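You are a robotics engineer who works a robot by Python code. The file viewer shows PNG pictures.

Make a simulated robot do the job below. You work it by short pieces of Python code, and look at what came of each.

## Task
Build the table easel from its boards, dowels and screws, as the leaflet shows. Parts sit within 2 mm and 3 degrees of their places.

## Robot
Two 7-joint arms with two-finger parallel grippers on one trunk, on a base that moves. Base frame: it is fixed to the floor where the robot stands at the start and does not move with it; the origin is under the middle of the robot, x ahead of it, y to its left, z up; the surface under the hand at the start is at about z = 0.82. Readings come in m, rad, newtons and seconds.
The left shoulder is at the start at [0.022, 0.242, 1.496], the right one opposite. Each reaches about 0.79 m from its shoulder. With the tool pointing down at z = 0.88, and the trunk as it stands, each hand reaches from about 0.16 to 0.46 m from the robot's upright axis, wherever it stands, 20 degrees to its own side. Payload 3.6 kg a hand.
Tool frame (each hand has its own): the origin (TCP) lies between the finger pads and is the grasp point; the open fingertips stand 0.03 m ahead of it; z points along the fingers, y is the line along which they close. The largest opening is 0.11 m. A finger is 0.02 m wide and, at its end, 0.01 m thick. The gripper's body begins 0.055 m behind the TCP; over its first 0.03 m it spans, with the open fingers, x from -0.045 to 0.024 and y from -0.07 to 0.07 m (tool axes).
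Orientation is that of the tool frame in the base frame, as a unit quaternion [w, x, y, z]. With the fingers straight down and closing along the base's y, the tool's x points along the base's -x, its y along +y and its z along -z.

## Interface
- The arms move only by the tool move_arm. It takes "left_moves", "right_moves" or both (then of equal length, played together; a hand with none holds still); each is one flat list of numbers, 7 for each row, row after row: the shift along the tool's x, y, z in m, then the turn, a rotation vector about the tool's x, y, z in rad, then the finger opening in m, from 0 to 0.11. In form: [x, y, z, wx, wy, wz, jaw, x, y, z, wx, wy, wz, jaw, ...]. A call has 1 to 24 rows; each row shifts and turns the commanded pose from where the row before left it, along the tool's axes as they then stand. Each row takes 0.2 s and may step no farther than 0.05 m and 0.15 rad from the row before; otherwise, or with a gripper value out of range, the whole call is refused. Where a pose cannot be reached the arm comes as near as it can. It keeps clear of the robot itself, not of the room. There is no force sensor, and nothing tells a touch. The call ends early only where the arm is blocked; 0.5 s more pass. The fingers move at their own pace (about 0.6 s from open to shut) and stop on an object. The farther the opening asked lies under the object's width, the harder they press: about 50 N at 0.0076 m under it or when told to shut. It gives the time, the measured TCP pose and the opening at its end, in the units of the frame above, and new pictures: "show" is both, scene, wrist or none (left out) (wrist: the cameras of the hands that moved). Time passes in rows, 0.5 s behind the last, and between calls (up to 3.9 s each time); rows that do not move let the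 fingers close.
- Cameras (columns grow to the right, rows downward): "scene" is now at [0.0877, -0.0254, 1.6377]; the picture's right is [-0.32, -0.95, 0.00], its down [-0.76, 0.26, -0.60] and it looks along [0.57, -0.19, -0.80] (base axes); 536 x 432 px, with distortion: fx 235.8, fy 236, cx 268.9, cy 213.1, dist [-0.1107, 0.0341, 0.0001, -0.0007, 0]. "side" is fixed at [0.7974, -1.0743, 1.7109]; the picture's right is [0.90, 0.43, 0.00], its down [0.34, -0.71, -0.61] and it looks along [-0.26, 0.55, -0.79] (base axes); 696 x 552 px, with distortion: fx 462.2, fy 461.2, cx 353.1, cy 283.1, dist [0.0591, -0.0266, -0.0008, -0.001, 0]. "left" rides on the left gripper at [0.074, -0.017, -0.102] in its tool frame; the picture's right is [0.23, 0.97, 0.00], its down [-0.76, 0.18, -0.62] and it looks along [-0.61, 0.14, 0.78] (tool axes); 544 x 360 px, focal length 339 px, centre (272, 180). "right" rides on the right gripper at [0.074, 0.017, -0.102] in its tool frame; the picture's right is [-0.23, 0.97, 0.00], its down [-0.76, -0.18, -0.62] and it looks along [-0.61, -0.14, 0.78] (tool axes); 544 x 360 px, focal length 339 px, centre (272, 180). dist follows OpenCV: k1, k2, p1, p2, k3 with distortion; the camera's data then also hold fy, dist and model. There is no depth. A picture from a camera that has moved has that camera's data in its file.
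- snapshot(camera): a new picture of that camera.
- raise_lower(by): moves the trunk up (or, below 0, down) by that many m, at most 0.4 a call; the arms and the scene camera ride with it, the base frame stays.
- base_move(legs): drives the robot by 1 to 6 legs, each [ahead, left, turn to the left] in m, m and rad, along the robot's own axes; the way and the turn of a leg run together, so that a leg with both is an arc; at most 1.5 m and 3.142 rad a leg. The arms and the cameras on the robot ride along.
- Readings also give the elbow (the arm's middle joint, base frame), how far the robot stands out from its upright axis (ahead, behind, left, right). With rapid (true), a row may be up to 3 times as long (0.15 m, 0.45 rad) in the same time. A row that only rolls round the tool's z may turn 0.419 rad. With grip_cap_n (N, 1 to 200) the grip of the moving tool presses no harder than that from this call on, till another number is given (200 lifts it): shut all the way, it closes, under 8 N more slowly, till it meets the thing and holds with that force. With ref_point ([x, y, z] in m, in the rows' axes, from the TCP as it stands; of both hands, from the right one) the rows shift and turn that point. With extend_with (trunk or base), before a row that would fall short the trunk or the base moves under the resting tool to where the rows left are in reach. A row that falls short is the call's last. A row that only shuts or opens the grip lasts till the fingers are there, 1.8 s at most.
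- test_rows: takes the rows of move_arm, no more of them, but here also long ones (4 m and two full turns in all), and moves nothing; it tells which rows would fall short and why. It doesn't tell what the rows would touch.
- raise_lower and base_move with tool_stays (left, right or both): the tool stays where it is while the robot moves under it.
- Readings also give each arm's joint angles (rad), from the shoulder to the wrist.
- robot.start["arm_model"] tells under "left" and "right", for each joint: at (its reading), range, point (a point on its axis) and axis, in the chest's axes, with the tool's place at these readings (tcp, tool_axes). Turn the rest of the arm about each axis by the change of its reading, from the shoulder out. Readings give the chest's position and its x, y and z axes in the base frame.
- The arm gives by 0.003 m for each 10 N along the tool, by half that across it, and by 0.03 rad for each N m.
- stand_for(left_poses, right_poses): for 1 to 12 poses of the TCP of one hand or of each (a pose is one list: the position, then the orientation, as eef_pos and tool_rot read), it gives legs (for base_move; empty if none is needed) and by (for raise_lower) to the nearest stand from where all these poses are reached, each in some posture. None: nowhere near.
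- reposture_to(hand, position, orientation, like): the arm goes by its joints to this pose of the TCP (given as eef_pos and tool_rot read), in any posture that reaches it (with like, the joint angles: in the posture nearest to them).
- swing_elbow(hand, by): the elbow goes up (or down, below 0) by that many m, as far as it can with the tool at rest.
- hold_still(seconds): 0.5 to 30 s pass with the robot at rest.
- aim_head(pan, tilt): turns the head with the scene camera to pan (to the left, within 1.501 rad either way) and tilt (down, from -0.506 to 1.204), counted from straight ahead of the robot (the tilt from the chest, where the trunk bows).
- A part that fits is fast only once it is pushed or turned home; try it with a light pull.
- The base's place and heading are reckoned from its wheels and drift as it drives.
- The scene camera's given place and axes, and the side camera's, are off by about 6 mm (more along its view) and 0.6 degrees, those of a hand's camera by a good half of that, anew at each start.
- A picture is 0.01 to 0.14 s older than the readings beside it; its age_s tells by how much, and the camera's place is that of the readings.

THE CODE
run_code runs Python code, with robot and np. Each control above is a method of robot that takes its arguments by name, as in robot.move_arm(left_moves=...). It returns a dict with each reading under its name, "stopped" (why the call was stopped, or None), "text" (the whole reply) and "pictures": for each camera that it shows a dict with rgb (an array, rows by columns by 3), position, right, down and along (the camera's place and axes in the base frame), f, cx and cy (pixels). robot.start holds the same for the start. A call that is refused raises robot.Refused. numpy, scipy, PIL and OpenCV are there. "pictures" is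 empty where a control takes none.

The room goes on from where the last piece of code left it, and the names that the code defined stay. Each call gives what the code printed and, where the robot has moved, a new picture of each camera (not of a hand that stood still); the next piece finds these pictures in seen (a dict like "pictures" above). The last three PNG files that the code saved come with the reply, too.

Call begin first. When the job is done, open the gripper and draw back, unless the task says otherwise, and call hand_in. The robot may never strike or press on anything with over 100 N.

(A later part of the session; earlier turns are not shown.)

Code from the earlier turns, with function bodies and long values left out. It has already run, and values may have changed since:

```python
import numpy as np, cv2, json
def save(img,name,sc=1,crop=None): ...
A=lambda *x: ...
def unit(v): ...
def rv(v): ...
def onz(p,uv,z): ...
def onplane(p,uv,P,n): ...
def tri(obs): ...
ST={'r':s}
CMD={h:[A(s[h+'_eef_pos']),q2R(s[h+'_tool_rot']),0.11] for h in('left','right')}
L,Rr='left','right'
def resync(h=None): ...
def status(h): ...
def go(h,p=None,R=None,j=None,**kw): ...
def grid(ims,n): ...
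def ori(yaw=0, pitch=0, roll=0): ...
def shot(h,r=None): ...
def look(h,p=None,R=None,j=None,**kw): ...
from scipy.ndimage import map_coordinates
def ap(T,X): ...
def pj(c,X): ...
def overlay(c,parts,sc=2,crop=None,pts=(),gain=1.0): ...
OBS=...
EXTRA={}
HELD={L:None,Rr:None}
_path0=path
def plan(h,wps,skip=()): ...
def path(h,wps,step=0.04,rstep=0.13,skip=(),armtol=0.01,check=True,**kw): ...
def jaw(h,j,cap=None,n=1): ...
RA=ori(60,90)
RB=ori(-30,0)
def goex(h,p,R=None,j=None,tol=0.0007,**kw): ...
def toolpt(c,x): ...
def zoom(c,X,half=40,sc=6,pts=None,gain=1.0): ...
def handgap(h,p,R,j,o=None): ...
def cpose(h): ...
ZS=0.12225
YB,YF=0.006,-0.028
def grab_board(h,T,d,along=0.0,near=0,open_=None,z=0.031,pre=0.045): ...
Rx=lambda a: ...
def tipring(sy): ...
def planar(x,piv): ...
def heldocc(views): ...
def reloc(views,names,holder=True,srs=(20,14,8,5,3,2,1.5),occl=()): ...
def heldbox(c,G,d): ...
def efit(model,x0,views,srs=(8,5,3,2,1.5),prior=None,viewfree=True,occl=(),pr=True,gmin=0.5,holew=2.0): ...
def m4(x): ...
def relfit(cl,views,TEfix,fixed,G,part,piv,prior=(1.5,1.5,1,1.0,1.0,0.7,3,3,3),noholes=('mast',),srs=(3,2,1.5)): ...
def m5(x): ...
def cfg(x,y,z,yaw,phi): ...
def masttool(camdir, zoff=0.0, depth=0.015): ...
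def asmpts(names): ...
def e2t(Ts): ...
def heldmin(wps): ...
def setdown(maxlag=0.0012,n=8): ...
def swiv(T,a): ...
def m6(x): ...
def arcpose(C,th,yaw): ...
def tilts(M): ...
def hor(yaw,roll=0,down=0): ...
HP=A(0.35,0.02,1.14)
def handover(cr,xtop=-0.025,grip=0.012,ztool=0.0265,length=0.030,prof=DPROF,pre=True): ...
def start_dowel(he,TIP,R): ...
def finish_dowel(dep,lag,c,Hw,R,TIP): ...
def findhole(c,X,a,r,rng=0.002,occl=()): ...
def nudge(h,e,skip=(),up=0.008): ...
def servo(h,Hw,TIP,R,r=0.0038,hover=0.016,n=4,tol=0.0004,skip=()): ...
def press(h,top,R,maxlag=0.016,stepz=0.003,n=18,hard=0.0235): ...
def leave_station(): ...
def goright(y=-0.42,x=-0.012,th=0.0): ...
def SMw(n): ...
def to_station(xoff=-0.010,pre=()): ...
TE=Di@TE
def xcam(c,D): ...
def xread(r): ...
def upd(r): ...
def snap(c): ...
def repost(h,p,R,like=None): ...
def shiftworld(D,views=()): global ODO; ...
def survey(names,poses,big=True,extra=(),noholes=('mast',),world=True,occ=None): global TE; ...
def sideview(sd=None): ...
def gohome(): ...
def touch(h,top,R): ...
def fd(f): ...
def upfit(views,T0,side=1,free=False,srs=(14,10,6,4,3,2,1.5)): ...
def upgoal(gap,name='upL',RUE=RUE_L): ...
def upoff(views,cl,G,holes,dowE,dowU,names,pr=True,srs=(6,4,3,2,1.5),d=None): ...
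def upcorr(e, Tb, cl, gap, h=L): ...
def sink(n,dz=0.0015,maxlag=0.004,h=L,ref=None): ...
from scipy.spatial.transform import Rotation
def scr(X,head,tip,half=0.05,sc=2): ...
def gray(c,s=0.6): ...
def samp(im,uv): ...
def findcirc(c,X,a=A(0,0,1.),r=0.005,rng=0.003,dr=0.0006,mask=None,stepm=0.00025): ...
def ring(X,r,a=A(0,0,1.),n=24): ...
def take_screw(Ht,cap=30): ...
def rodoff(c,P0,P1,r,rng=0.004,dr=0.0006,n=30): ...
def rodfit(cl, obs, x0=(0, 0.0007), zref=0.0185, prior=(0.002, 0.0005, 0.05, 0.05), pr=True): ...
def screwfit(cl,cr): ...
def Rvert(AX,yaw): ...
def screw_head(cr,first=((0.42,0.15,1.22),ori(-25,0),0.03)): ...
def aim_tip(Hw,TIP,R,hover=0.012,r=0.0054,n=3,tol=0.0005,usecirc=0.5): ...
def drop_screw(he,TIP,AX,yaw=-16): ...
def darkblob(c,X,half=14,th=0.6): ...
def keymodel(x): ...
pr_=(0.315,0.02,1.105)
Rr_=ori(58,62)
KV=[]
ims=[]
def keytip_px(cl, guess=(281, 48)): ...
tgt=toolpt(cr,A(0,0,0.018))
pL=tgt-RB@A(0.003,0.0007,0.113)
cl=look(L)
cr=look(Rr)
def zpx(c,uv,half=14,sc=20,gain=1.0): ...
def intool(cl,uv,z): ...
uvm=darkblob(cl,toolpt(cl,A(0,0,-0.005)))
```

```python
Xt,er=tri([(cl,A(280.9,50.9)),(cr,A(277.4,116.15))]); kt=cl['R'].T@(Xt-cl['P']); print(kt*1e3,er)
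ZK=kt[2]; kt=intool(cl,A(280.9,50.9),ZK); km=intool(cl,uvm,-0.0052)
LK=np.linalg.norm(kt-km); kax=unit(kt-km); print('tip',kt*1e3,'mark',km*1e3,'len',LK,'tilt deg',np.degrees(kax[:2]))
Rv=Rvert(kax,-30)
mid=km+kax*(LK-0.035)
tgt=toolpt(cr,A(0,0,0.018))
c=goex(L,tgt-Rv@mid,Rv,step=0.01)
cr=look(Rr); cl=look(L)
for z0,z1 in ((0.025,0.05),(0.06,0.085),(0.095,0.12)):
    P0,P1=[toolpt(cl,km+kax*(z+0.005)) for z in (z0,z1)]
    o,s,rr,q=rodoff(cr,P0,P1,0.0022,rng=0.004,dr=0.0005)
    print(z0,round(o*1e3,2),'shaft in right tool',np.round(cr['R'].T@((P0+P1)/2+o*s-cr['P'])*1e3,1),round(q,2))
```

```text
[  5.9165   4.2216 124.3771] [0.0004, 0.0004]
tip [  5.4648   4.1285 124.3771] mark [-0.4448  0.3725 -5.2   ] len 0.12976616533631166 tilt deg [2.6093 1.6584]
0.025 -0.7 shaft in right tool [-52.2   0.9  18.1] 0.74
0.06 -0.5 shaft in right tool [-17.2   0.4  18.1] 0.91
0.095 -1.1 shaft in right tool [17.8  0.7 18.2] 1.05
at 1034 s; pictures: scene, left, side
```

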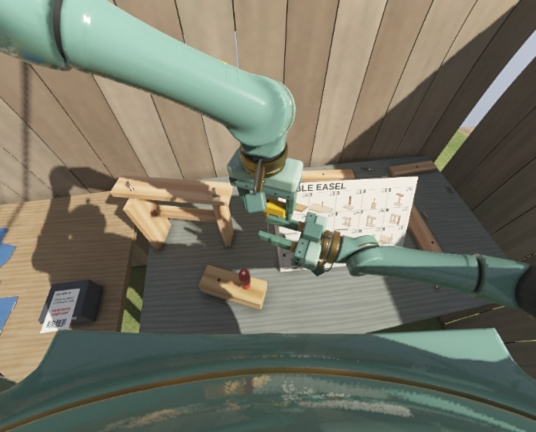

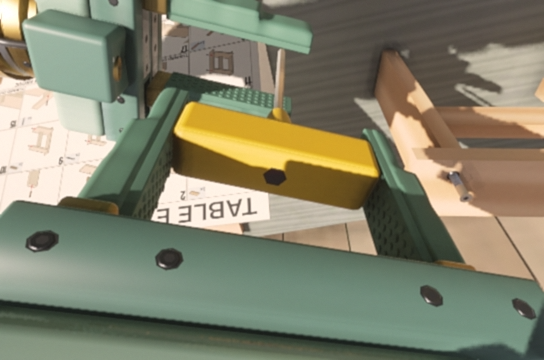

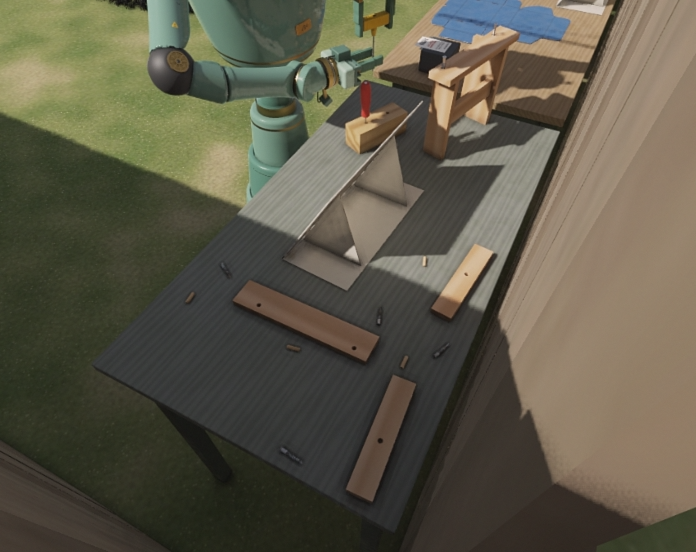

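```python
jaw(Rr,0.0,cap=200); print('right',ST['r']['right_width'])
if ST['r']['right_width']<0.001: raise RuntimeError('not clamped')
c0=look(L); Mw=toolpt(c0,km); Tw=toolpt(c0,kt); axw=unit(Tw-Mw); print('axis world',axw)
jaw(L,0.088)
c1=look(L); uv=darkblob(c1,Mw); Mw2=onz(c1,uv,Mw[2]); print('mark moved',(Mw2-Mw)*1e3)
# tool with z along the shaft
v=np.cross(RB[:,2],axw); Rn=rv(v)@RB
KM0=A(0,0.0004,-0.0052)
c2=goex(L,Mw2-Rn@KM0,Rn,tol=0.0004,step=0.005)
for i in range(3):
    c2=look(L); m=c2['R'].T@(onz(c2,darkblob(c2,Mw2),Mw[2])-c2['P']); print('mark in tool',np.round(m*1e3,2),'axis in tool deg',np.round(np.degrees((c2['R'].T@axw)[:2]),2))
    e=c2['R']@(m-KM0)
    if np.linalg.norm(e[:2])<0.0005: break
    e[2]=0; nudge(L,e,up=0.005)
jaw(L,0.0,cap=6); jaw(L,0.0,cap=200,n=3); print('left',ST['r']['left_width'])
jaw(Rr,0.035)
go(L,CMD[L][0]+A(0,0,0.025),quiet=True)
cl=look(L); cr=look(Rr)
uvm=darkblob(cl,toolpt(cl,KM0)); print('mark',intool(cl,uvm,-0.0052)*1e3)
u=pj(cl,toolpt(cl,A(0,0.0004,0.1245))[None])[0]; u2=pj(cr,toolpt(cl,A(0,0.0004,0.1245))[None])[0]; print(u,u2)
save(grid([zpx(cl,u),zpx(cr,u2)],2),'a.png')
```

```text
right 0.0033
axis world [ 0.0053  0.002  -1.    ]
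mark moved [ 1.0131 -0.3857  0.    ]
mark in tool [ 0.02  1.29 -4.5 ] axis in tool deg [ 0.01 -0.16]
mark in tool [-0.42 -0.28 -5.21] axis in tool deg [-0.   -0.17]
mark in tool [-0.18  1.06 -4.44] axis in tool deg [-0.01 -0.17]
left 0.0752
mark [ 0.4619  0.6696 -5.2   ]
[273.4902  57.7106] [267.1377 123.3309]
origin px 259 44 (px = origin + zoomed/20 - 0.5)
origin px 253 109 (px = origin + zoomed/20 - 0.5)
at 1049 s; pictures: scene, right, left, side, a.png
```

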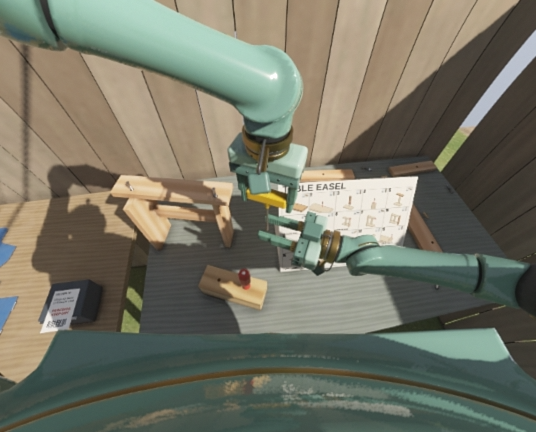

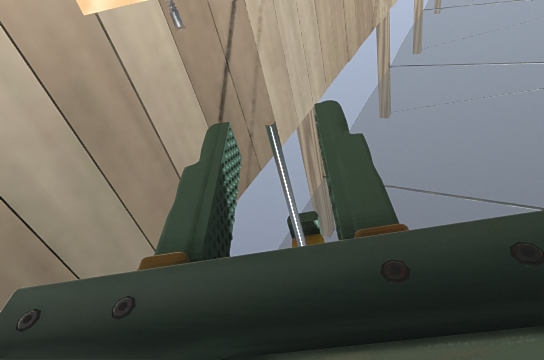

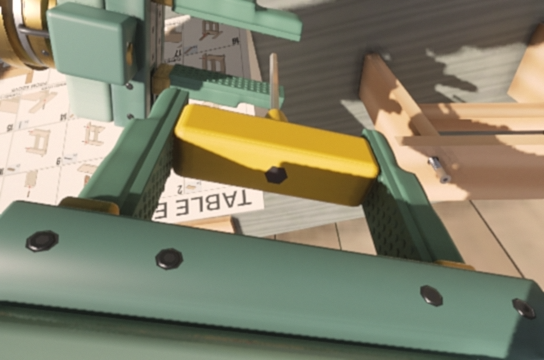

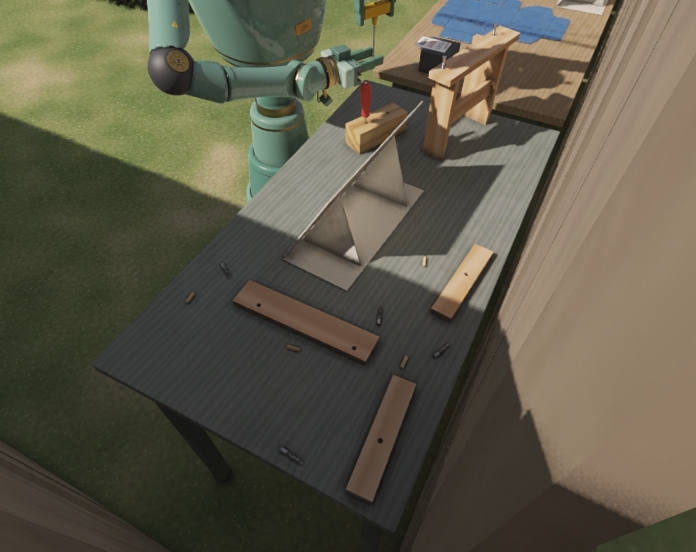

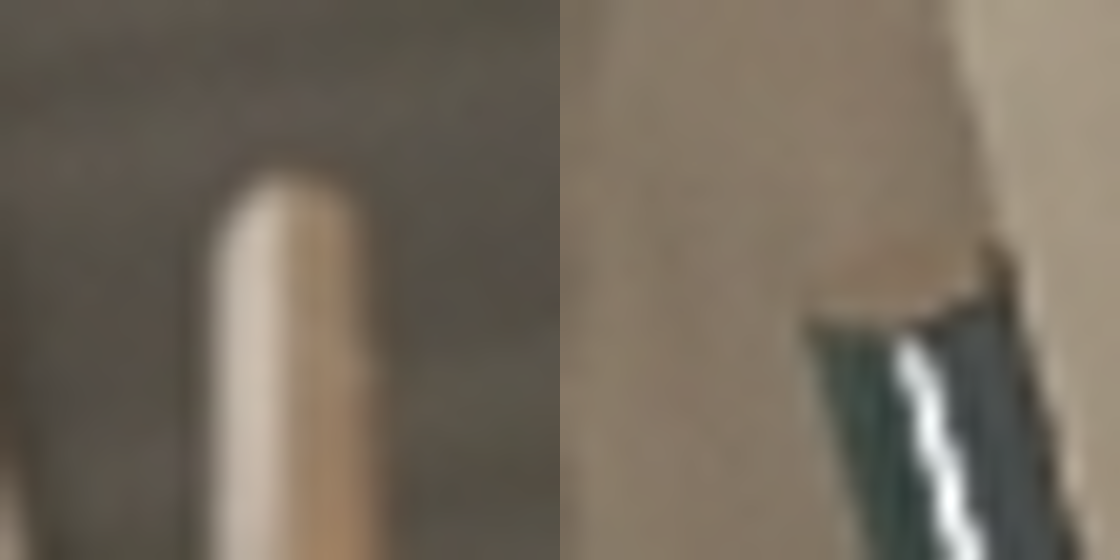

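```python
def q7(h=L): return ST['r'][h+'_joint angles'][6]
def rollrows(a,dz=0.0,step=0.40,j=0.0):
    n=max(1,int(np.ceil(abs(a)/step)))
    return [[0,0,dz/n,0,0,a/n,j] for _ in range(n)]
def rawrows(h,rows,show='none',**kw):
    for i in range(0,len(rows),24):
        part=rows[i:i+24]
        r=robot.move_arm(**{h+'_moves':[float(v) for row in part for v in row]},show=show,**kw)
        upd(r)
        if r['stopped'] or 'short' in r['text'].lower().split('\n')[0]:
            print(r['text'][:600]); resync(h); raise RuntimeError('stopped')
        for row in part:
            CMD[h][0]=CMD[h][0]+CMD[h][1]@A(*row[:3]); CMD[h][1]=CMD[h][1]@rv(A(*row[3:6])); CMD[h][2]=row[6]
    return r
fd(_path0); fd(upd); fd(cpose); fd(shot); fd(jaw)
print(ST['r']['text'][:1500])
print(ST['r']["left joints allow a turn about the tool's z of"])
print(robot.test_rows(left_moves=[0,0,0.0002,0,0,0.4,0]*11)['text'][:400])
```

```text
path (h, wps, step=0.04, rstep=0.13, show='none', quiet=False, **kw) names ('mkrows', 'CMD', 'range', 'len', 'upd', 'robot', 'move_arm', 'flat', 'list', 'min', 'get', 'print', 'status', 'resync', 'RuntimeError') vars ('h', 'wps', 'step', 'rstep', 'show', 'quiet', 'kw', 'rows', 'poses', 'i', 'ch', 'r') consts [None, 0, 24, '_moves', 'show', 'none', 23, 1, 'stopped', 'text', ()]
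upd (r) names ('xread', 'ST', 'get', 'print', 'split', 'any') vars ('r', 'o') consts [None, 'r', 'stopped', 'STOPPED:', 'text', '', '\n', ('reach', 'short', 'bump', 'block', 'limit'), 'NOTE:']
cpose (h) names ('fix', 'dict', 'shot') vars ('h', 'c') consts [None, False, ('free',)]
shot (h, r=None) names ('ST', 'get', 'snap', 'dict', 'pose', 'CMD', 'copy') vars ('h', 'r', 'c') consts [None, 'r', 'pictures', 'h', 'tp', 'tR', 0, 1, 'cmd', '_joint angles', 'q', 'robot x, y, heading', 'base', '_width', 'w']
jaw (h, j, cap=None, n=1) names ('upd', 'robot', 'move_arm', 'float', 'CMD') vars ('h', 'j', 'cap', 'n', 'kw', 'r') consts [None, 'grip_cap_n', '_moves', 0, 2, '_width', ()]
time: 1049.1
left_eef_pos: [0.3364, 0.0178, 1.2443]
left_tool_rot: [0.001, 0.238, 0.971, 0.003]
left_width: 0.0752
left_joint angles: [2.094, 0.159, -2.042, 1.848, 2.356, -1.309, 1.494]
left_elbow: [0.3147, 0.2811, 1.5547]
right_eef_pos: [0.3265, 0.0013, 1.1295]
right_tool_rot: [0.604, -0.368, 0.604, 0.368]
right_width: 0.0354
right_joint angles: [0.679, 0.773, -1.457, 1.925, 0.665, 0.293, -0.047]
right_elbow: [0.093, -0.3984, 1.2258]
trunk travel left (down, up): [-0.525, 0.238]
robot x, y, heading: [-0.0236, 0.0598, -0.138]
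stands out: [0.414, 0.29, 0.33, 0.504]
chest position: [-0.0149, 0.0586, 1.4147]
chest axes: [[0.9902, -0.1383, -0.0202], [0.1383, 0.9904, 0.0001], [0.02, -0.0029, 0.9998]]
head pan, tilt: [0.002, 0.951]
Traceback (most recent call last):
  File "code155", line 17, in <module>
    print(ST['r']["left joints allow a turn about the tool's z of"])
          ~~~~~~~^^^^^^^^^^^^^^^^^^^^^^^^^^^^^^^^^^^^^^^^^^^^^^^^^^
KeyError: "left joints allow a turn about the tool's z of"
at 1049 s; pictures: none, as the robot has not moved
```

```python
go(L,CMD[L][0],ori(-30,0),quiet=True)
print(robot.test_rows(left_moves=[0,0,0,0,0,0.4,0]*10)['text'][:300])
print(robot.test_rows(left_moves=[0,0,0,0,0,-0.4,0]*3)['text'][:300])
def shaftx():
    cl=look(L); cr=look(Rr)
    if not hasattr(shaftx,'P'): shaftx.P=[toolpt(cl,A(0,0,z)) for z in (0.05,0.075,0.095,0.120)]
    P=shaftx.P
    o=[rodoff(cr,P[i],P[i+1],0.0021,rng=0.005,dr=0.0005) for i in (0,2)]
    s=o[1][1]
    return [np.degrees(np.arctan2(-cl['R'][1,0],-cl['R'][0,0])),o[0][0]*1e3,o[1][0]*1e3,(toolpt(cl,A(0,0,0.1075))-(P[2]+P[3])/2)@s*1e3,*(cl['R'].T@s)[:2]]
log=[shaftx()]
r=rawrows(L,rollrows(-np.pi/3)); print(r['text'][-500:]); log.append(shaftx()); status(L)
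for i in range(5):
    r=rawrows(L,rollrows(np.pi/3)); log.append(shaftx()); print(np.round(ST['r']['left_joint angles'],3))
log=np.array(log); print(np.round(log,2))
for k in (1,2):
    x=np.linalg.lstsq(np.c_[np.ones(len(log)),log[:,4:6]],log[:,k],rcond=None)[0]; print('offset from roll axis (x,y) mm',np.round(x[1:],2),'res',np.round(log[:,k]-np.c_[np.ones(len(log)),log[:,4:6]]@x,2))
```

```text
every row is in reach
every row is in reach
0.367]
right_width: 0.0354
right_joint angles: [0.681, 0.777, -1.452, 1.936, 0.672, 0.283, -0.045]
right_elbow: [0.0945, -0.398, 1.2226]
left joints allow a turn about the tool's z of: [6.283, -1.047]
trunk travel left (down, up): [-0.525, 0.238]
robot x, y, heading: [-0.0236, 0.0599, -0.138]
stands out: [0.416, 0.29, 0.313, 0.505]
chest position: [-0.0152, 0.0591, 1.4111]
chest axes: [[0.9902, -0.1383, -0.0208], [0.1383, 0.9904, 0.0003], [0.0206, -0.0032, 0.9998]]
head pan, tilt: [0.002, 0.951]
left t 1052.5 p [0.3477 0.0124 1.2441] err mm [0.3988 0.9265 0.2651] rot deg [ 0.03 -0.11 -0.23] w 0.0752 q [ 2.23  0.08 -2.18  1.85  2.47 -1.14  2.38]
[ 2.037  0.192 -1.97   1.848  2.332 -1.396  1.55 ]
[ 1.854  0.25  -1.775  1.847  2.276 -1.639  0.653]
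[ 1.688  0.265 -1.599  1.845  2.26  -1.873 -0.262]
[ 1.51   0.253 -1.403  1.843  2.286 -2.157 -1.15 ]
[ 1.346  0.215 -1.236  1.845  2.351 -2.443 -2.03 ]
[[ -29.82   -1.7    -1.7     0.     -0.99   -0.14]
 [  29.91   -1.2    -1.3    -0.09   -0.38   -0.93]
 [ -29.9    -1.6    -1.6    -0.01   -0.99   -0.14]
 [ -89.94   -1.4    -1.5    -0.48   -0.61    0.79]
 [-149.88   -0.5    -0.6    -0.2     0.38    0.93]
 [ 150.19    0.4     0.3    -0.1     0.99    0.14]
 [  89.95   -0.2    -0.2    -0.21    0.61   -0.79]]
offset from roll axis (x,y) mm [ 0.99 -0.01] res [ 0.02 -0.09  0.12 -0.04 -0.12  0.17 -0.07]
offset from roll axis (x,y) mm [ 0.96 -0.04] res [ 0.05 -0.17  0.16 -0.07 -0.12  0.16 -0.02]
at 1063 s; pictures: scene, left, side
```

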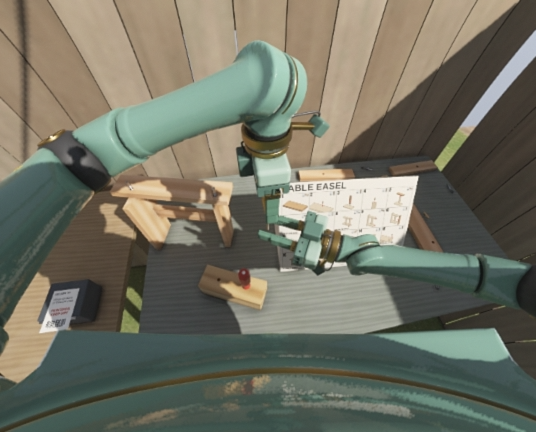

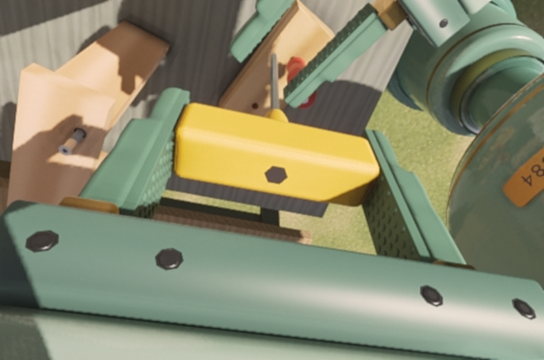

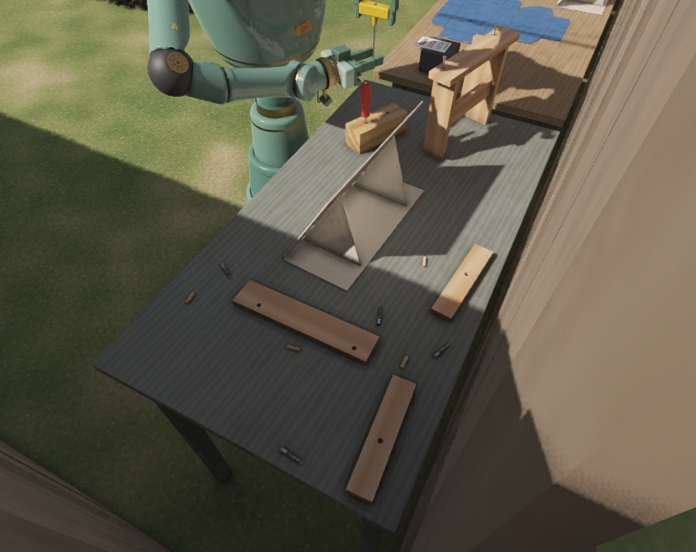

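```python
KT=A(0.00097,0.0,0.1245)
go(L,CMD[L][0]+A(0,0,0.03),quiet=True)
rawrows(L,rollrows(-np.radians(254)))
print(np.round(ST['r']['left_joint angles'],2))
Hw1=ap(TE,A(-0.140,YF,ZS)); top1=Hw1+A(-0.0005,0,0.028)
R0=ori(60,0)
path(L,[((0.45,0.10,1.28),ori(10,0)),(top1+A(0,0,0.03)-R0@KT,R0)],quiet=True)
pv=(0.405,0.035,1.125); Rv_=ori(45,68)
plan(Rr,[(pv,Rv_,0.11)]); print(handgap(Rr,A(*pv),Rv_,0.11))
go(Rr,pv,Rv_,j=0.11,quiet=True)
cl=goex(L,top1+A(0,0,0.012)-R0@KT,R0,step=0.01); cl=look(L); cr=look(Rr); status(L)
h=findcirc(cl,top1,rng=0.003); print((h-top1)*1e3)
save(grid([zoom(cl,top1,half=20,sc=14,pts=np.vstack([ring(h,0.005),toolpt(cl,KT)[None]])),zoom(cr,top1,half=40,sc=7,pts=np.vstack([ring(h,0.005),toolpt(cl,KT)[None]]))],2),'a.png')
```

```text
[ 2.24  0.13 -2.1   1.83  2.52 -1.25  1.62]
hand {} arm {} q [ 0.36  0.36 -0.87  1.96  0.69 -0.8   0.24] True | every row is in reach
0.1347295511048313
left t 1074.3 p [0.4984 0.1292 1.2492] err mm [0.6375 1.482  0.5145] rot deg [-0.15 -0.21  0.4 ] w 0.0752 q [ 2.05  0.43 -2.17  1.55  2.43 -1.44  2.55]
[ 0.0192 -0.6322  0.    ]
at 1074 s; pictures: scene, right, left, side, a.png
```

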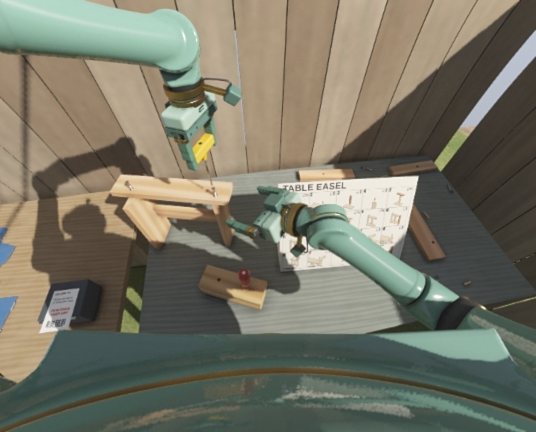

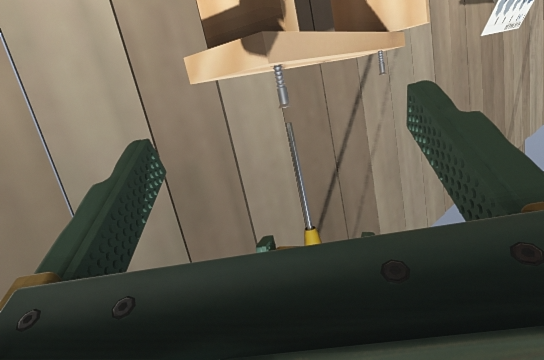

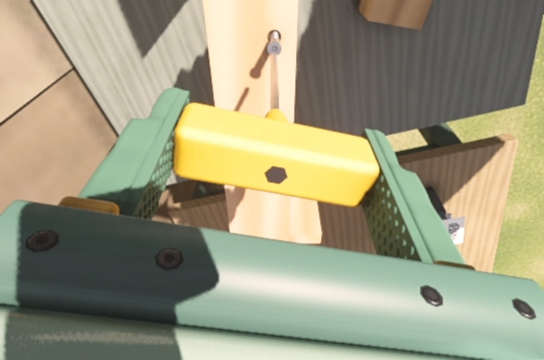

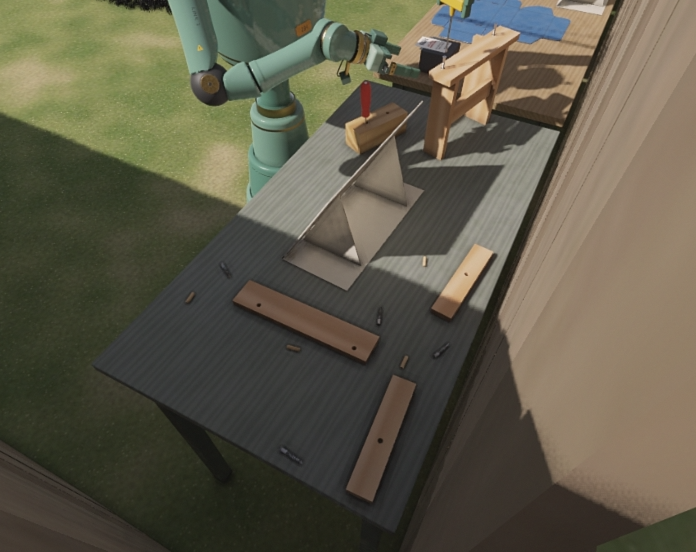

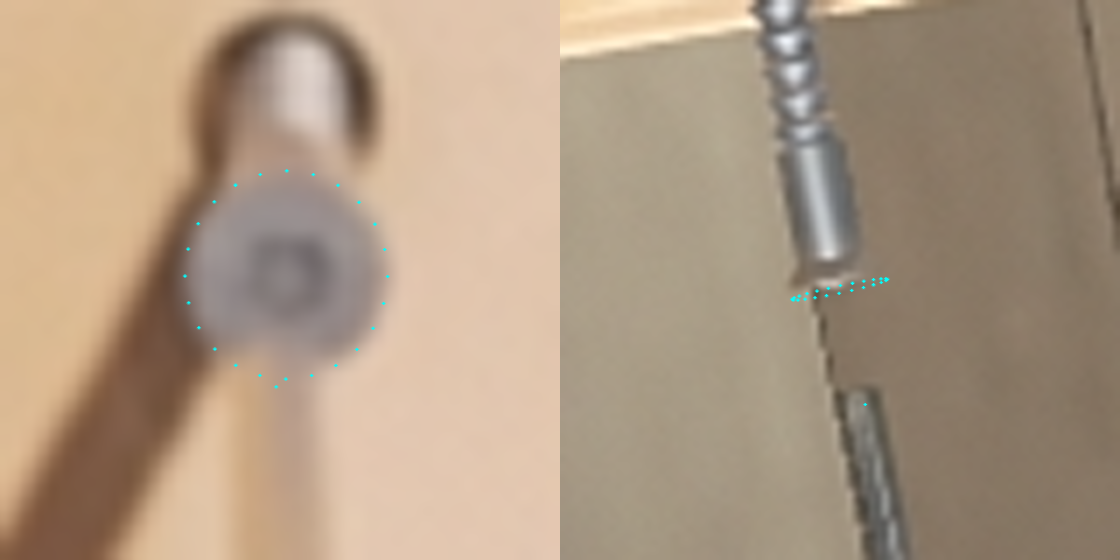

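```python
def aim_key(top,n=4,tol=0.0004,pr=True):
    sk=tuple(EXTRA); log=[]
    for i in range(n):
        c=look(L); h=findcirc(c,top,rng=0.003)
        e=h-toolpt(c,KT); e[2]=0; log.append(np.round(e[:2]*1e3,2).tolist())
        if np.linalg.norm(e)<tol or i==n-1: break
        nudge(L,0.85*e,skip=sk,up=0.005)
    if pr: print('head-tip mm',log)
    return c,h
top1[2]+=0.0003
c,h=aim_key(top1)
c0=c; z0=CMD[L][0][2]-toolpt(c,KT)[2]   # command height over tip when free
def kstate(h):
    c=cpose(L); t=toolpt(c,KT)
    return t[2]-h[2], t[2]-(CMD[L][0][2]-z0), (t-h)[:2], c
go(L,CMD[L][0]-A(0,0,toolpt(c,KT)[2]-h[2]-0.003),step=0.005,quiet=True,check=False,show='wrist')
for i in range(6):
    d,lag,s,c=kstate(h); print('tip over head %.1f lag %.1f side'%(d*1e3,lag*1e3),np.round(s*1e3,1))
    if lag>0.0013 or d<-0.005: break
    go(L,CMD[L][0]-A(0,0,0.0015),step=0.005,quiet=True,check=False,show='wrist')
cr=look(Rr); cl=look(L)
save(grid([zoom(cl,top1,half=20,sc=14),zoom(cr,top1,half=40,sc=7)],2),'a.png')
```

```text
head-tip mm [[-0.89, -1.28], [0.26, -2.55], [0.09, 2.04], [0.99, 0.86]]
tip over head 2.8 lag -0.2 side [-0.6  0.2]
tip over head 2.2 lag 0.7 side [-1.7 -0.1]
tip over head -0.5 lag -0.5 side [-0.6 -0.4]
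tip over head -0.5 lag 1.0 side [-0.3 -0.4]
tip over head -0.6 lag 2.4 side [-0.4 -0.6]
at 1084 s; pictures: scene, left, side, a.png
```

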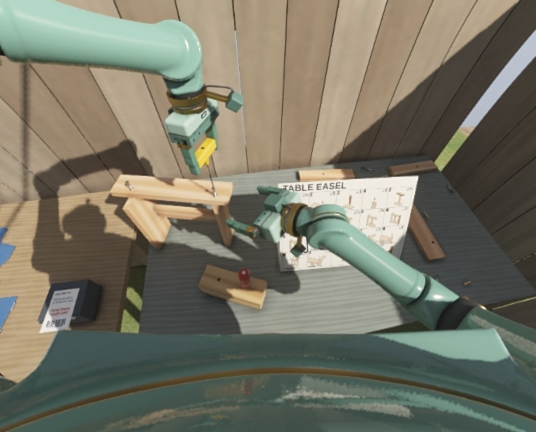

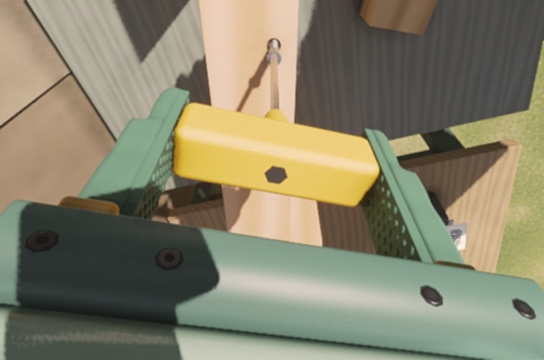

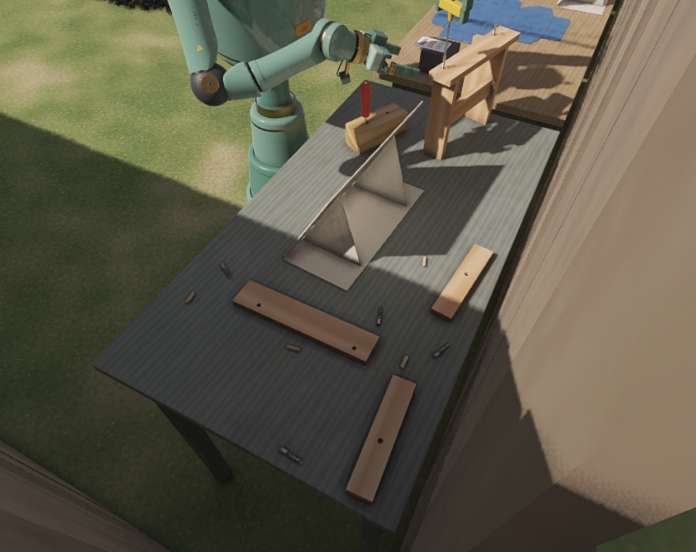

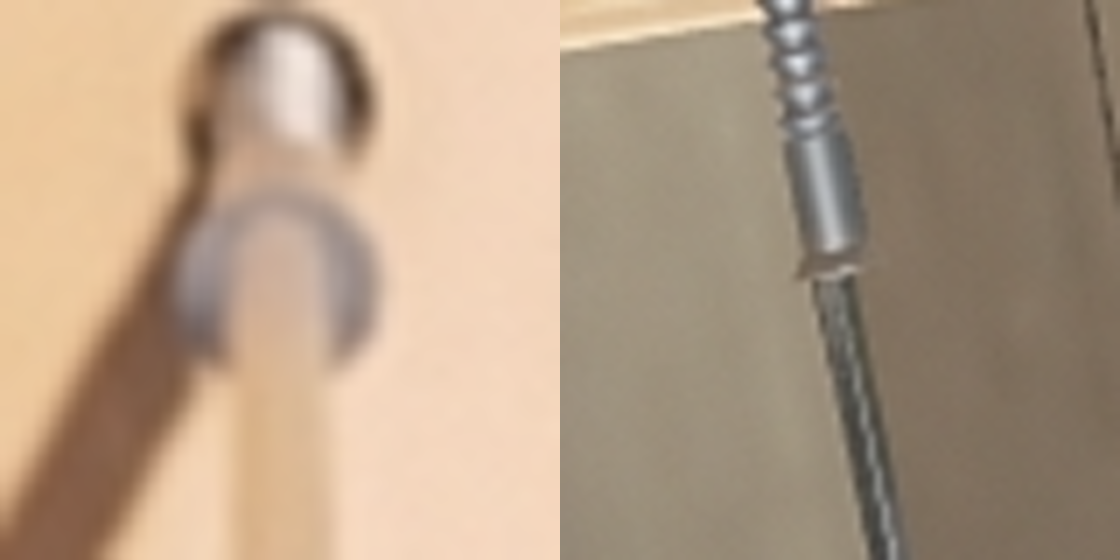

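```python
def turnrows(a,dz=0.0,step=0.14,dxy=(0,0)):
    # rows that turn about the key's shaft (tool z through KT), with a feed dz (down) and a world shift dxy
    n=max(1,int(np.ceil(abs(a)/step-1e-9))); rows=[]; R=CMD[L][1].copy()
    k=A(KT[0],KT[1],0)
    for i in range(n):
        dR=rv(A(0,0,a/n))
        s=k-dR@k+R.T@A(dxy[0]/n,dxy[1]/n,-dz/n)
        rows.append([*s,0,0,a/n,0.0]); R=R@dR
    return rows
try:
    print(robot.test_rows(left_moves=[float(v) for r_ in turnrows(0.8,0.0004,0.4) for v in r_])['text'])
except Exception as ex: print('refused',ex)
for i in range(7):
    rawrows(L,turnrows(np.radians(10),dz=0,dxy=(0.0001,0.00015),step=0.09),show='wrist')
    d,lag,s,c=kstate(h); print(i,'tip over head %.1f lag %.1f side'%(d*1e3,lag*1e3),np.round(s*1e3,1),'roll lag deg %.1f'%np.degrees(Rotation.from_matrix(c['R'].T@CMD[L][1]).as_rotvec()[2]))
cr=look(Rr); cl=look(L)
save(grid([zoom(cl,top1,half=20,sc=14),zoom(cr,top1,half=40,sc=7)],2),'a.png')
```

```text
every row is in reach
0 tip over head 0.0 lag 3.0 side [-1.  -0.4] roll lag deg 0.1
1 tip over head 0.0 lag 3.0 side [-0.4 -0.8] roll lag deg 0.2
2 tip over head 0.2 lag 3.2 side [-0.4 -1. ] roll lag deg 0.1
3 tip over head 0.4 lag 3.4 side [-0.5  0. ] roll lag deg 0.2
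4 tip over head 0.1 lag 3.1 side [-0.6  0.4] roll lag deg 0.3
5 tip over head 0.4 lag 3.4 side [-1.2  0.1] roll lag deg 0.2
6 tip over head -0.4 lag 2.6 side [-0.4 -0.6] roll lag deg 0.3
at 1091 s; pictures: scene, left, side, a.png
```

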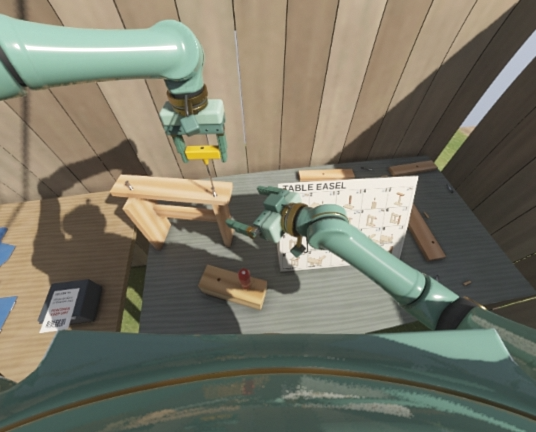

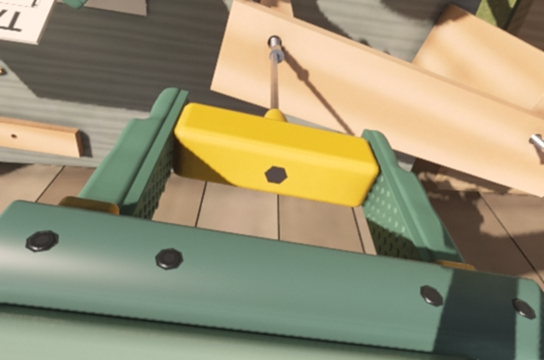

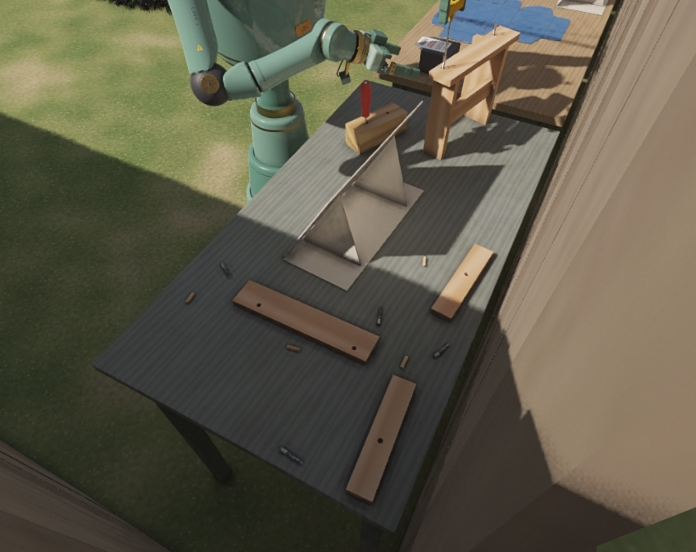

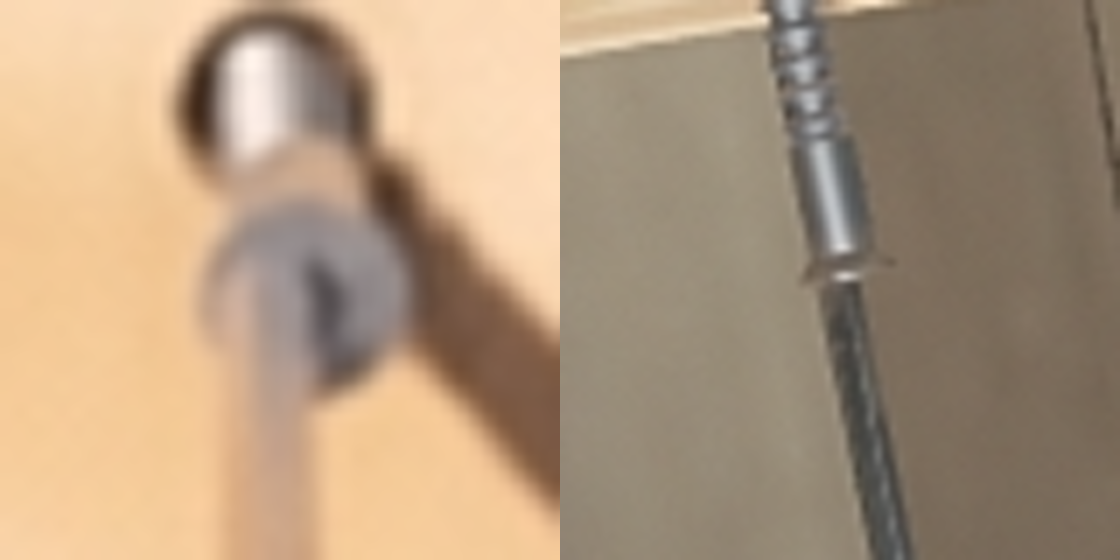

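```python
go(L,CMD[L][0]+A(0,0,0.003+0.013),step=0.006,quiet=True,check=False)
def headfind(c,X,rng=0.003,r=0.005):
    tipuv=pj(c,toolpt(c,KT)[None])[0]
    def mask(P):
        uv=pj(c,P); return ~((np.abs(uv[:,0]-tipuv[0])<5.5)&(uv[:,1]>pj(c,X[None])[0][1]))
    return findcirc(c,X,r=r,rng=rng,mask=mask)
ims=[]; e=np.zeros(3); topc=top1.copy()
for i in range(5):
    rawrows(L,turnrows(-np.radians(40),dxy=e[:2],step=0.4)+[[0,0,0,0,0,0,0.0]]); rawrows(L,turnrows(np.radians(40),step=0.24),show='wrist')
    c=cpose(L); h=headfind(c,top1); e=h-toolpt(c,KT); 
    print('head',np.round((h-top1)[:2]*1e3,2),'head-tip',np.round(e*1e3,2),'cmd-meas',np.round((CMD[L][0]-c['P'])*1e3,2))
    ims.append(zoom(c,top1,half=16,sc=10,pts=np.vstack([ring(h,0.005),toolpt(c,KT)[None]])))
    if i>=2: e=e*0
save(grid(ims,5),'a.png')
```

```text
head [-2.42  0.62] head-tip [ -2.59   1.59 -13.16] cmd-meas [ 0.46  0.23 -1.06]
head [0.5  0.27] head-tip [  2.92  -1.69 -12.87] cmd-meas [ 0.03 -1.06 -0.77]
head [-2.32  3.41] head-tip [ -2.19   2.18 -13.  ] cmd-meas [ 1.57 -1.95 -0.9 ]
head [-1.57  0.68] head-tip [ -2.34   1.16 -13.12] cmd-meas [ 0.08 -0.19 -1.02]
head [-2.43 -0.11] head-tip [ -2.72   1.15 -12.28] cmd-meas [-0.05  0.47 -0.18]
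at 1102 s; pictures: scene, left, side, a.png
```

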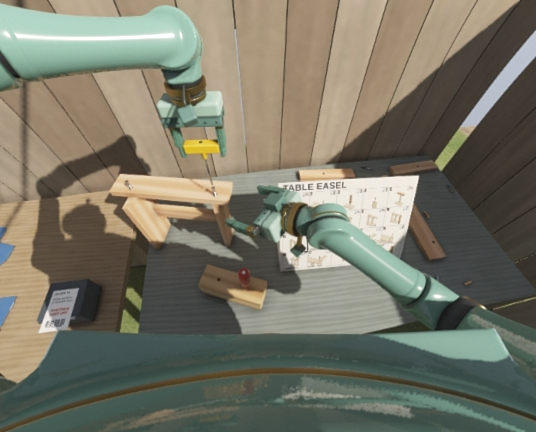

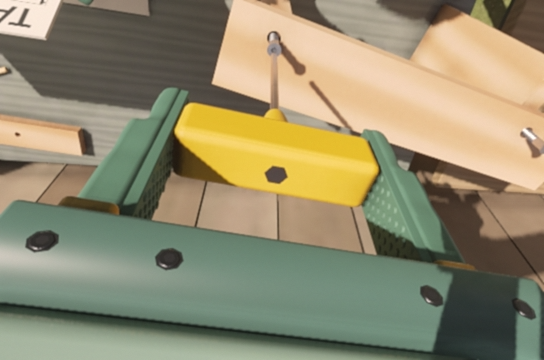

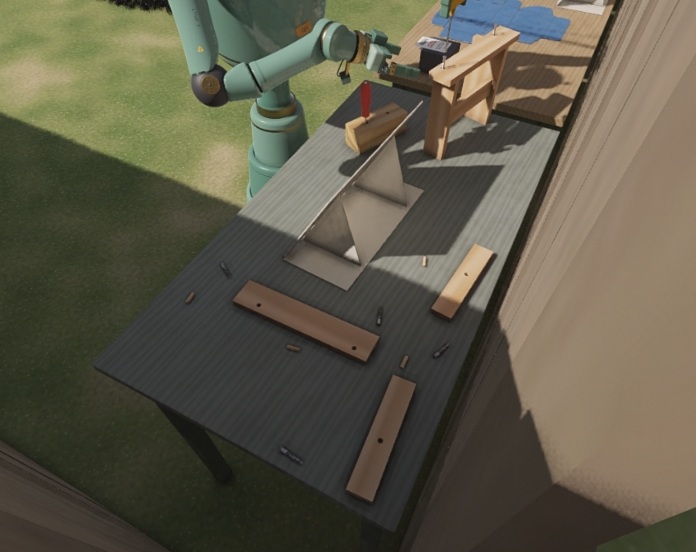

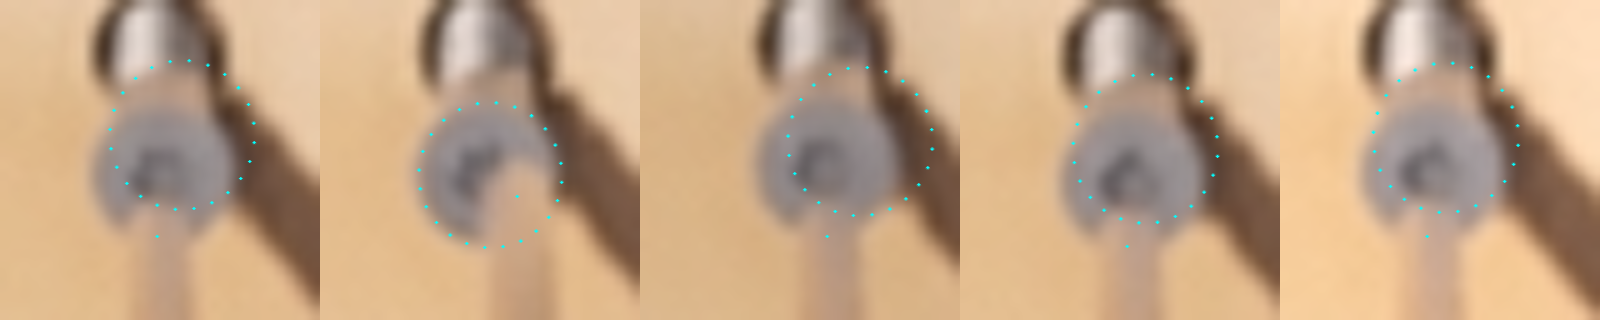

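```python
def headfind(c,X,rng=0.004,r=0.0049,dr=0.0008,key=True):
    im=gray(c,0.6); f=(np.log(im[...,2]+10)-np.log(im[...,0]+10))
    t=np.arange(48)*np.pi/24; D=np.c_[np.cos(t),np.sin(t),0*t]
    tipuv=pj(c,toolpt(c,KT)[None])[0]
    def S(P):
        uv=pj(c,P); return map_coordinates(f,[uv[:,1],uv[:,0]],order=1,mode='nearest'),uv
    def score(C):
        a,ua=S(C+(r-dr)*D); b,ub=S(C+(r+dr)*D)
        ok=~((np.abs(ua[:,0]-tipuv[0])<4.8)&(ua[:,1]>tipuv[1]-5)) if key else np.ones(48,bool)
        g=np.clip(a-b,-0.1,0.35)
        return g[ok].mean()
    g=np.arange(-rng,rng+1e-9,0.0005)
    b=max((score(X+A(i,j,0)),i,j) for i in g for j in g)
    g=np.arange(-0.0005,0.00051,0.0001)
    b=max((score(X+A(b[1]+i,b[2]+j,0)),b[1]+i,b[2]+j) for i in g for j in g)
    headfind.q=b[0]
    return X+A(b[1],b[2],0)
ims=[]; 
c=cpose(L); h=headfind(c,top1); e=h-toolpt(c,KT); print(e*1e3,headfind.q)
for i in range(3):
    rawrows(L,turnrows(-np.radians(40),dxy=e[:2],step=0.4)+[[0,0,0,0,0,0,0.0]]); rawrows(L,turnrows(np.radians(40),step=0.24),show='wrist')
    c=cpose(L); h=headfind(c,top1); e=h-toolpt(c,KT); 
    print('head',np.round((h-top1)[:2]*1e3,2),'head-tip',np.round(e*1e3,2),'cmd-meas',np.round((CMD[L][0]-c['P'])*1e3,2),round(headfind.q,2))
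    ims.append(zoom(c,top1,half=16,sc=10,pts=np.vstack([ring(h,0.005),toolpt(c,KT)[None]])))
    if np.linalg.norm(e[:2])<0.0003: break
save(grid(ims,len(ims)),'a.png')
```

```text
[ -0.2841   0.8552 -12.2838] 0.23490965
head [0.2 0.3] head-tip [  0.24  -0.82 -13.58] cmd-meas [ 0.48 -0.86 -1.48] 0.22
head [0.3 0.1] head-tip [ -0.55   0.42 -13.02] cmd-meas [-0.08 -0.52 -0.92] 0.23
head [ 0.5 -0.3] head-tip [  0.03  -0.43 -12.9 ] cmd-meas [-0.72 -0.22 -0.8 ] 0.24
at 1108 s; pictures: scene, side, a.png
```

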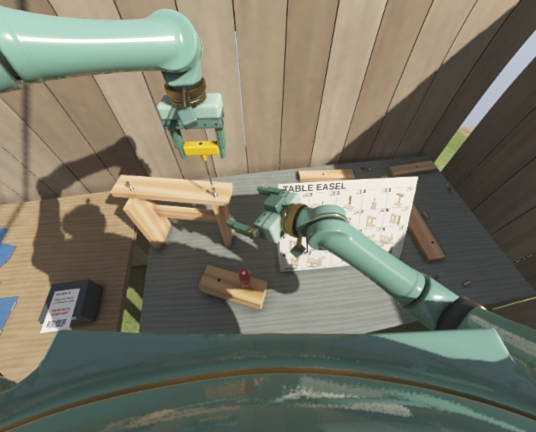

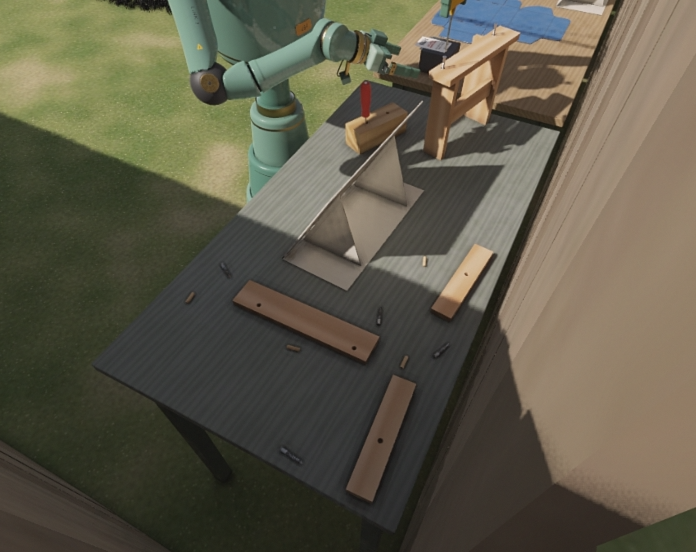

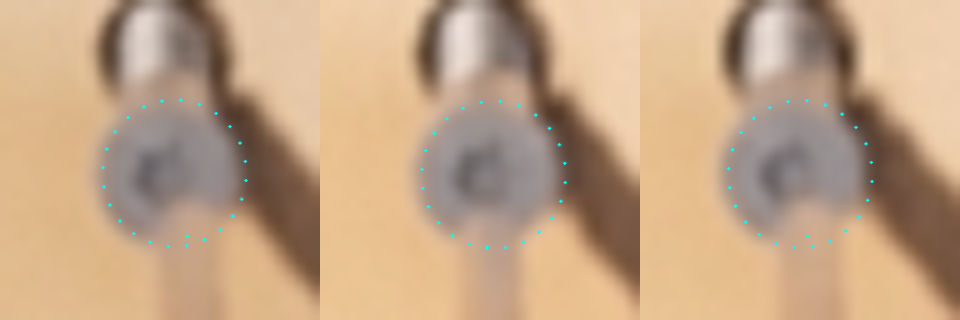

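```python
def headfind(c,X,rng=0.004,r=0.005,dr=0.0008,key=True):
    im=gray(c,0.5)
    t=np.arange(48)*np.pi/24; D=np.c_[np.cos(t),np.sin(t),0*t]
    bg=samp(im,pj(c,X+0.011*D)); k=np.median(bg[:,2]/np.maximum(bg[:,0],1))
    f=(im[...,2]-k*im[...,0])/np.median(bg[:,0])
    tipuv=pj(c,toolpt(c,KT)[None])[0]
    def S(P):
        uv=pj(c,P); return map_coordinates(f,[uv[:,1],uv[:,0]],order=1,mode='nearest'),uv
    def score(C):
        a,ua=S(C+(r-dr)*D); b,ub=S(C+(r+dr)*D)
        ok=~((np.abs(ua[:,0]-tipuv[0])<4.8)&(ua[:,1]>tipuv[1]-5)) if key else np.ones(48,bool)
        return np.clip(a-b,-0.05,0.4)[ok].mean()
    g=np.arange(-rng,rng+1e-9,0.0005)
    b=max((score(X+A(i,j,0)),i,j) for i in g for j in g)
    g=np.arange(-0.0005,0.00051,0.0001)
    b=max((score(X+A(b[1]+i,b[2]+j,0)),b[1]+i,b[2]+j) for i in g for j in g)
    headfind.q=b[0]
    return X+A(b[1],b[2],0)
def rolllag(c): return np.degrees(Rotation.from_matrix(c['R'].T@CMD[L][1]).as_rotvec()[2])
ims=[]
c=cpose(L); h=headfind(c,top1); e=h-toolpt(c,KT); print(e*1e3,headfind.q)
for i in range(3):
    rawrows(L,turnrows(-np.radians(40),dxy=0.6*e[:2],step=0.4)+[[0,0,0,0,0,0,0.0]]); rawrows(L,turnrows(np.radians(40),step=0.24),show='wrist')
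    c=cpose(L); h=headfind(c,top1); e=h-toolpt(c,KT); 
    print('head',np.round((h-top1)[:2]*1e3,2),'head-tip',np.round(e*1e3,2),round(headfind.q,2))
    ims.append(zoom(c,top1,half=16,sc=10,pts=np.vstack([ring(h,0.005),toolpt(c,KT)[None]])))
    if np.linalg.norm(e[:2])<0.0003: break
z0=CMD[L][0][2]-toolpt(c,KT)[2]
rawrows(L,turnrows(-np.radians(70),dxy=0.5*e[:2],step=0.4)+[[0,0,0,0,0,0,0.0]]); rawrows(L,turnrows(np.radians(40),dz=-e[2]-0.002,step=0.2),show='wrist')
d,lag,s,c=kstate(h); print('tip over head %.1f lag %.1f side'%(d*1e3,lag*1e3),np.round(s*1e3,1)); ims.append(zoom(c,top1,half=16,sc=10))
for i in range(8):
    rawrows(L,turnrows(np.radians(10),dz=0.002 if i<2 else 0,step=0.09),show='wrist')
    d,lag,s,c=kstate(h); print(i,'tip over head %.1f lag %.1f side'%(d*1e3,lag*1e3),np.round(s*1e3,1),'roll lag %.1f'%rolllag(c))
    if i%2: ims.append(zoom(c,top1,half=16,sc=10))
cr=look(Rr); ims.append(zoom(cr,top1,half=32,sc=5))
save(grid(ims+[ims[0]*0]*(-len(ims)%5),5),'a.png')
```

```text
[ -0.0675  -0.8251 -12.9029] 0.12508836
head [-0.1 -0.4] head-tip [ -0.19   0.2  -12.96] 0.13
Traceback (most recent call last):
  File "code162", line 29, in <module>
    rawrows(L,turnrows(-np.radians(70),dxy=0.5*e[:2],step=0.4)+[[0,0,0,0,0,0,0.0]]); rawrows(L,turnrows(np.radians(40),dz=-e[2]-0.002,step=0.2),show='wrist')
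                                                                                     ~~~~~~~^^^^^^^^^^^^^^^^^^^^^^^^^^^^^^^^^^^^^^^^^^^^^^^^^^^^^^^^^^^^^^^^^
  File "code155", line 8, in rawrows
    r=robot.move_arm(**{h+'_moves':[float(v) for row in part for v in row]},show=show,**kw)
Refused: row 1 steps farther than a row can; nothing moved
at 1111 s; pictures: scene, left, side
```

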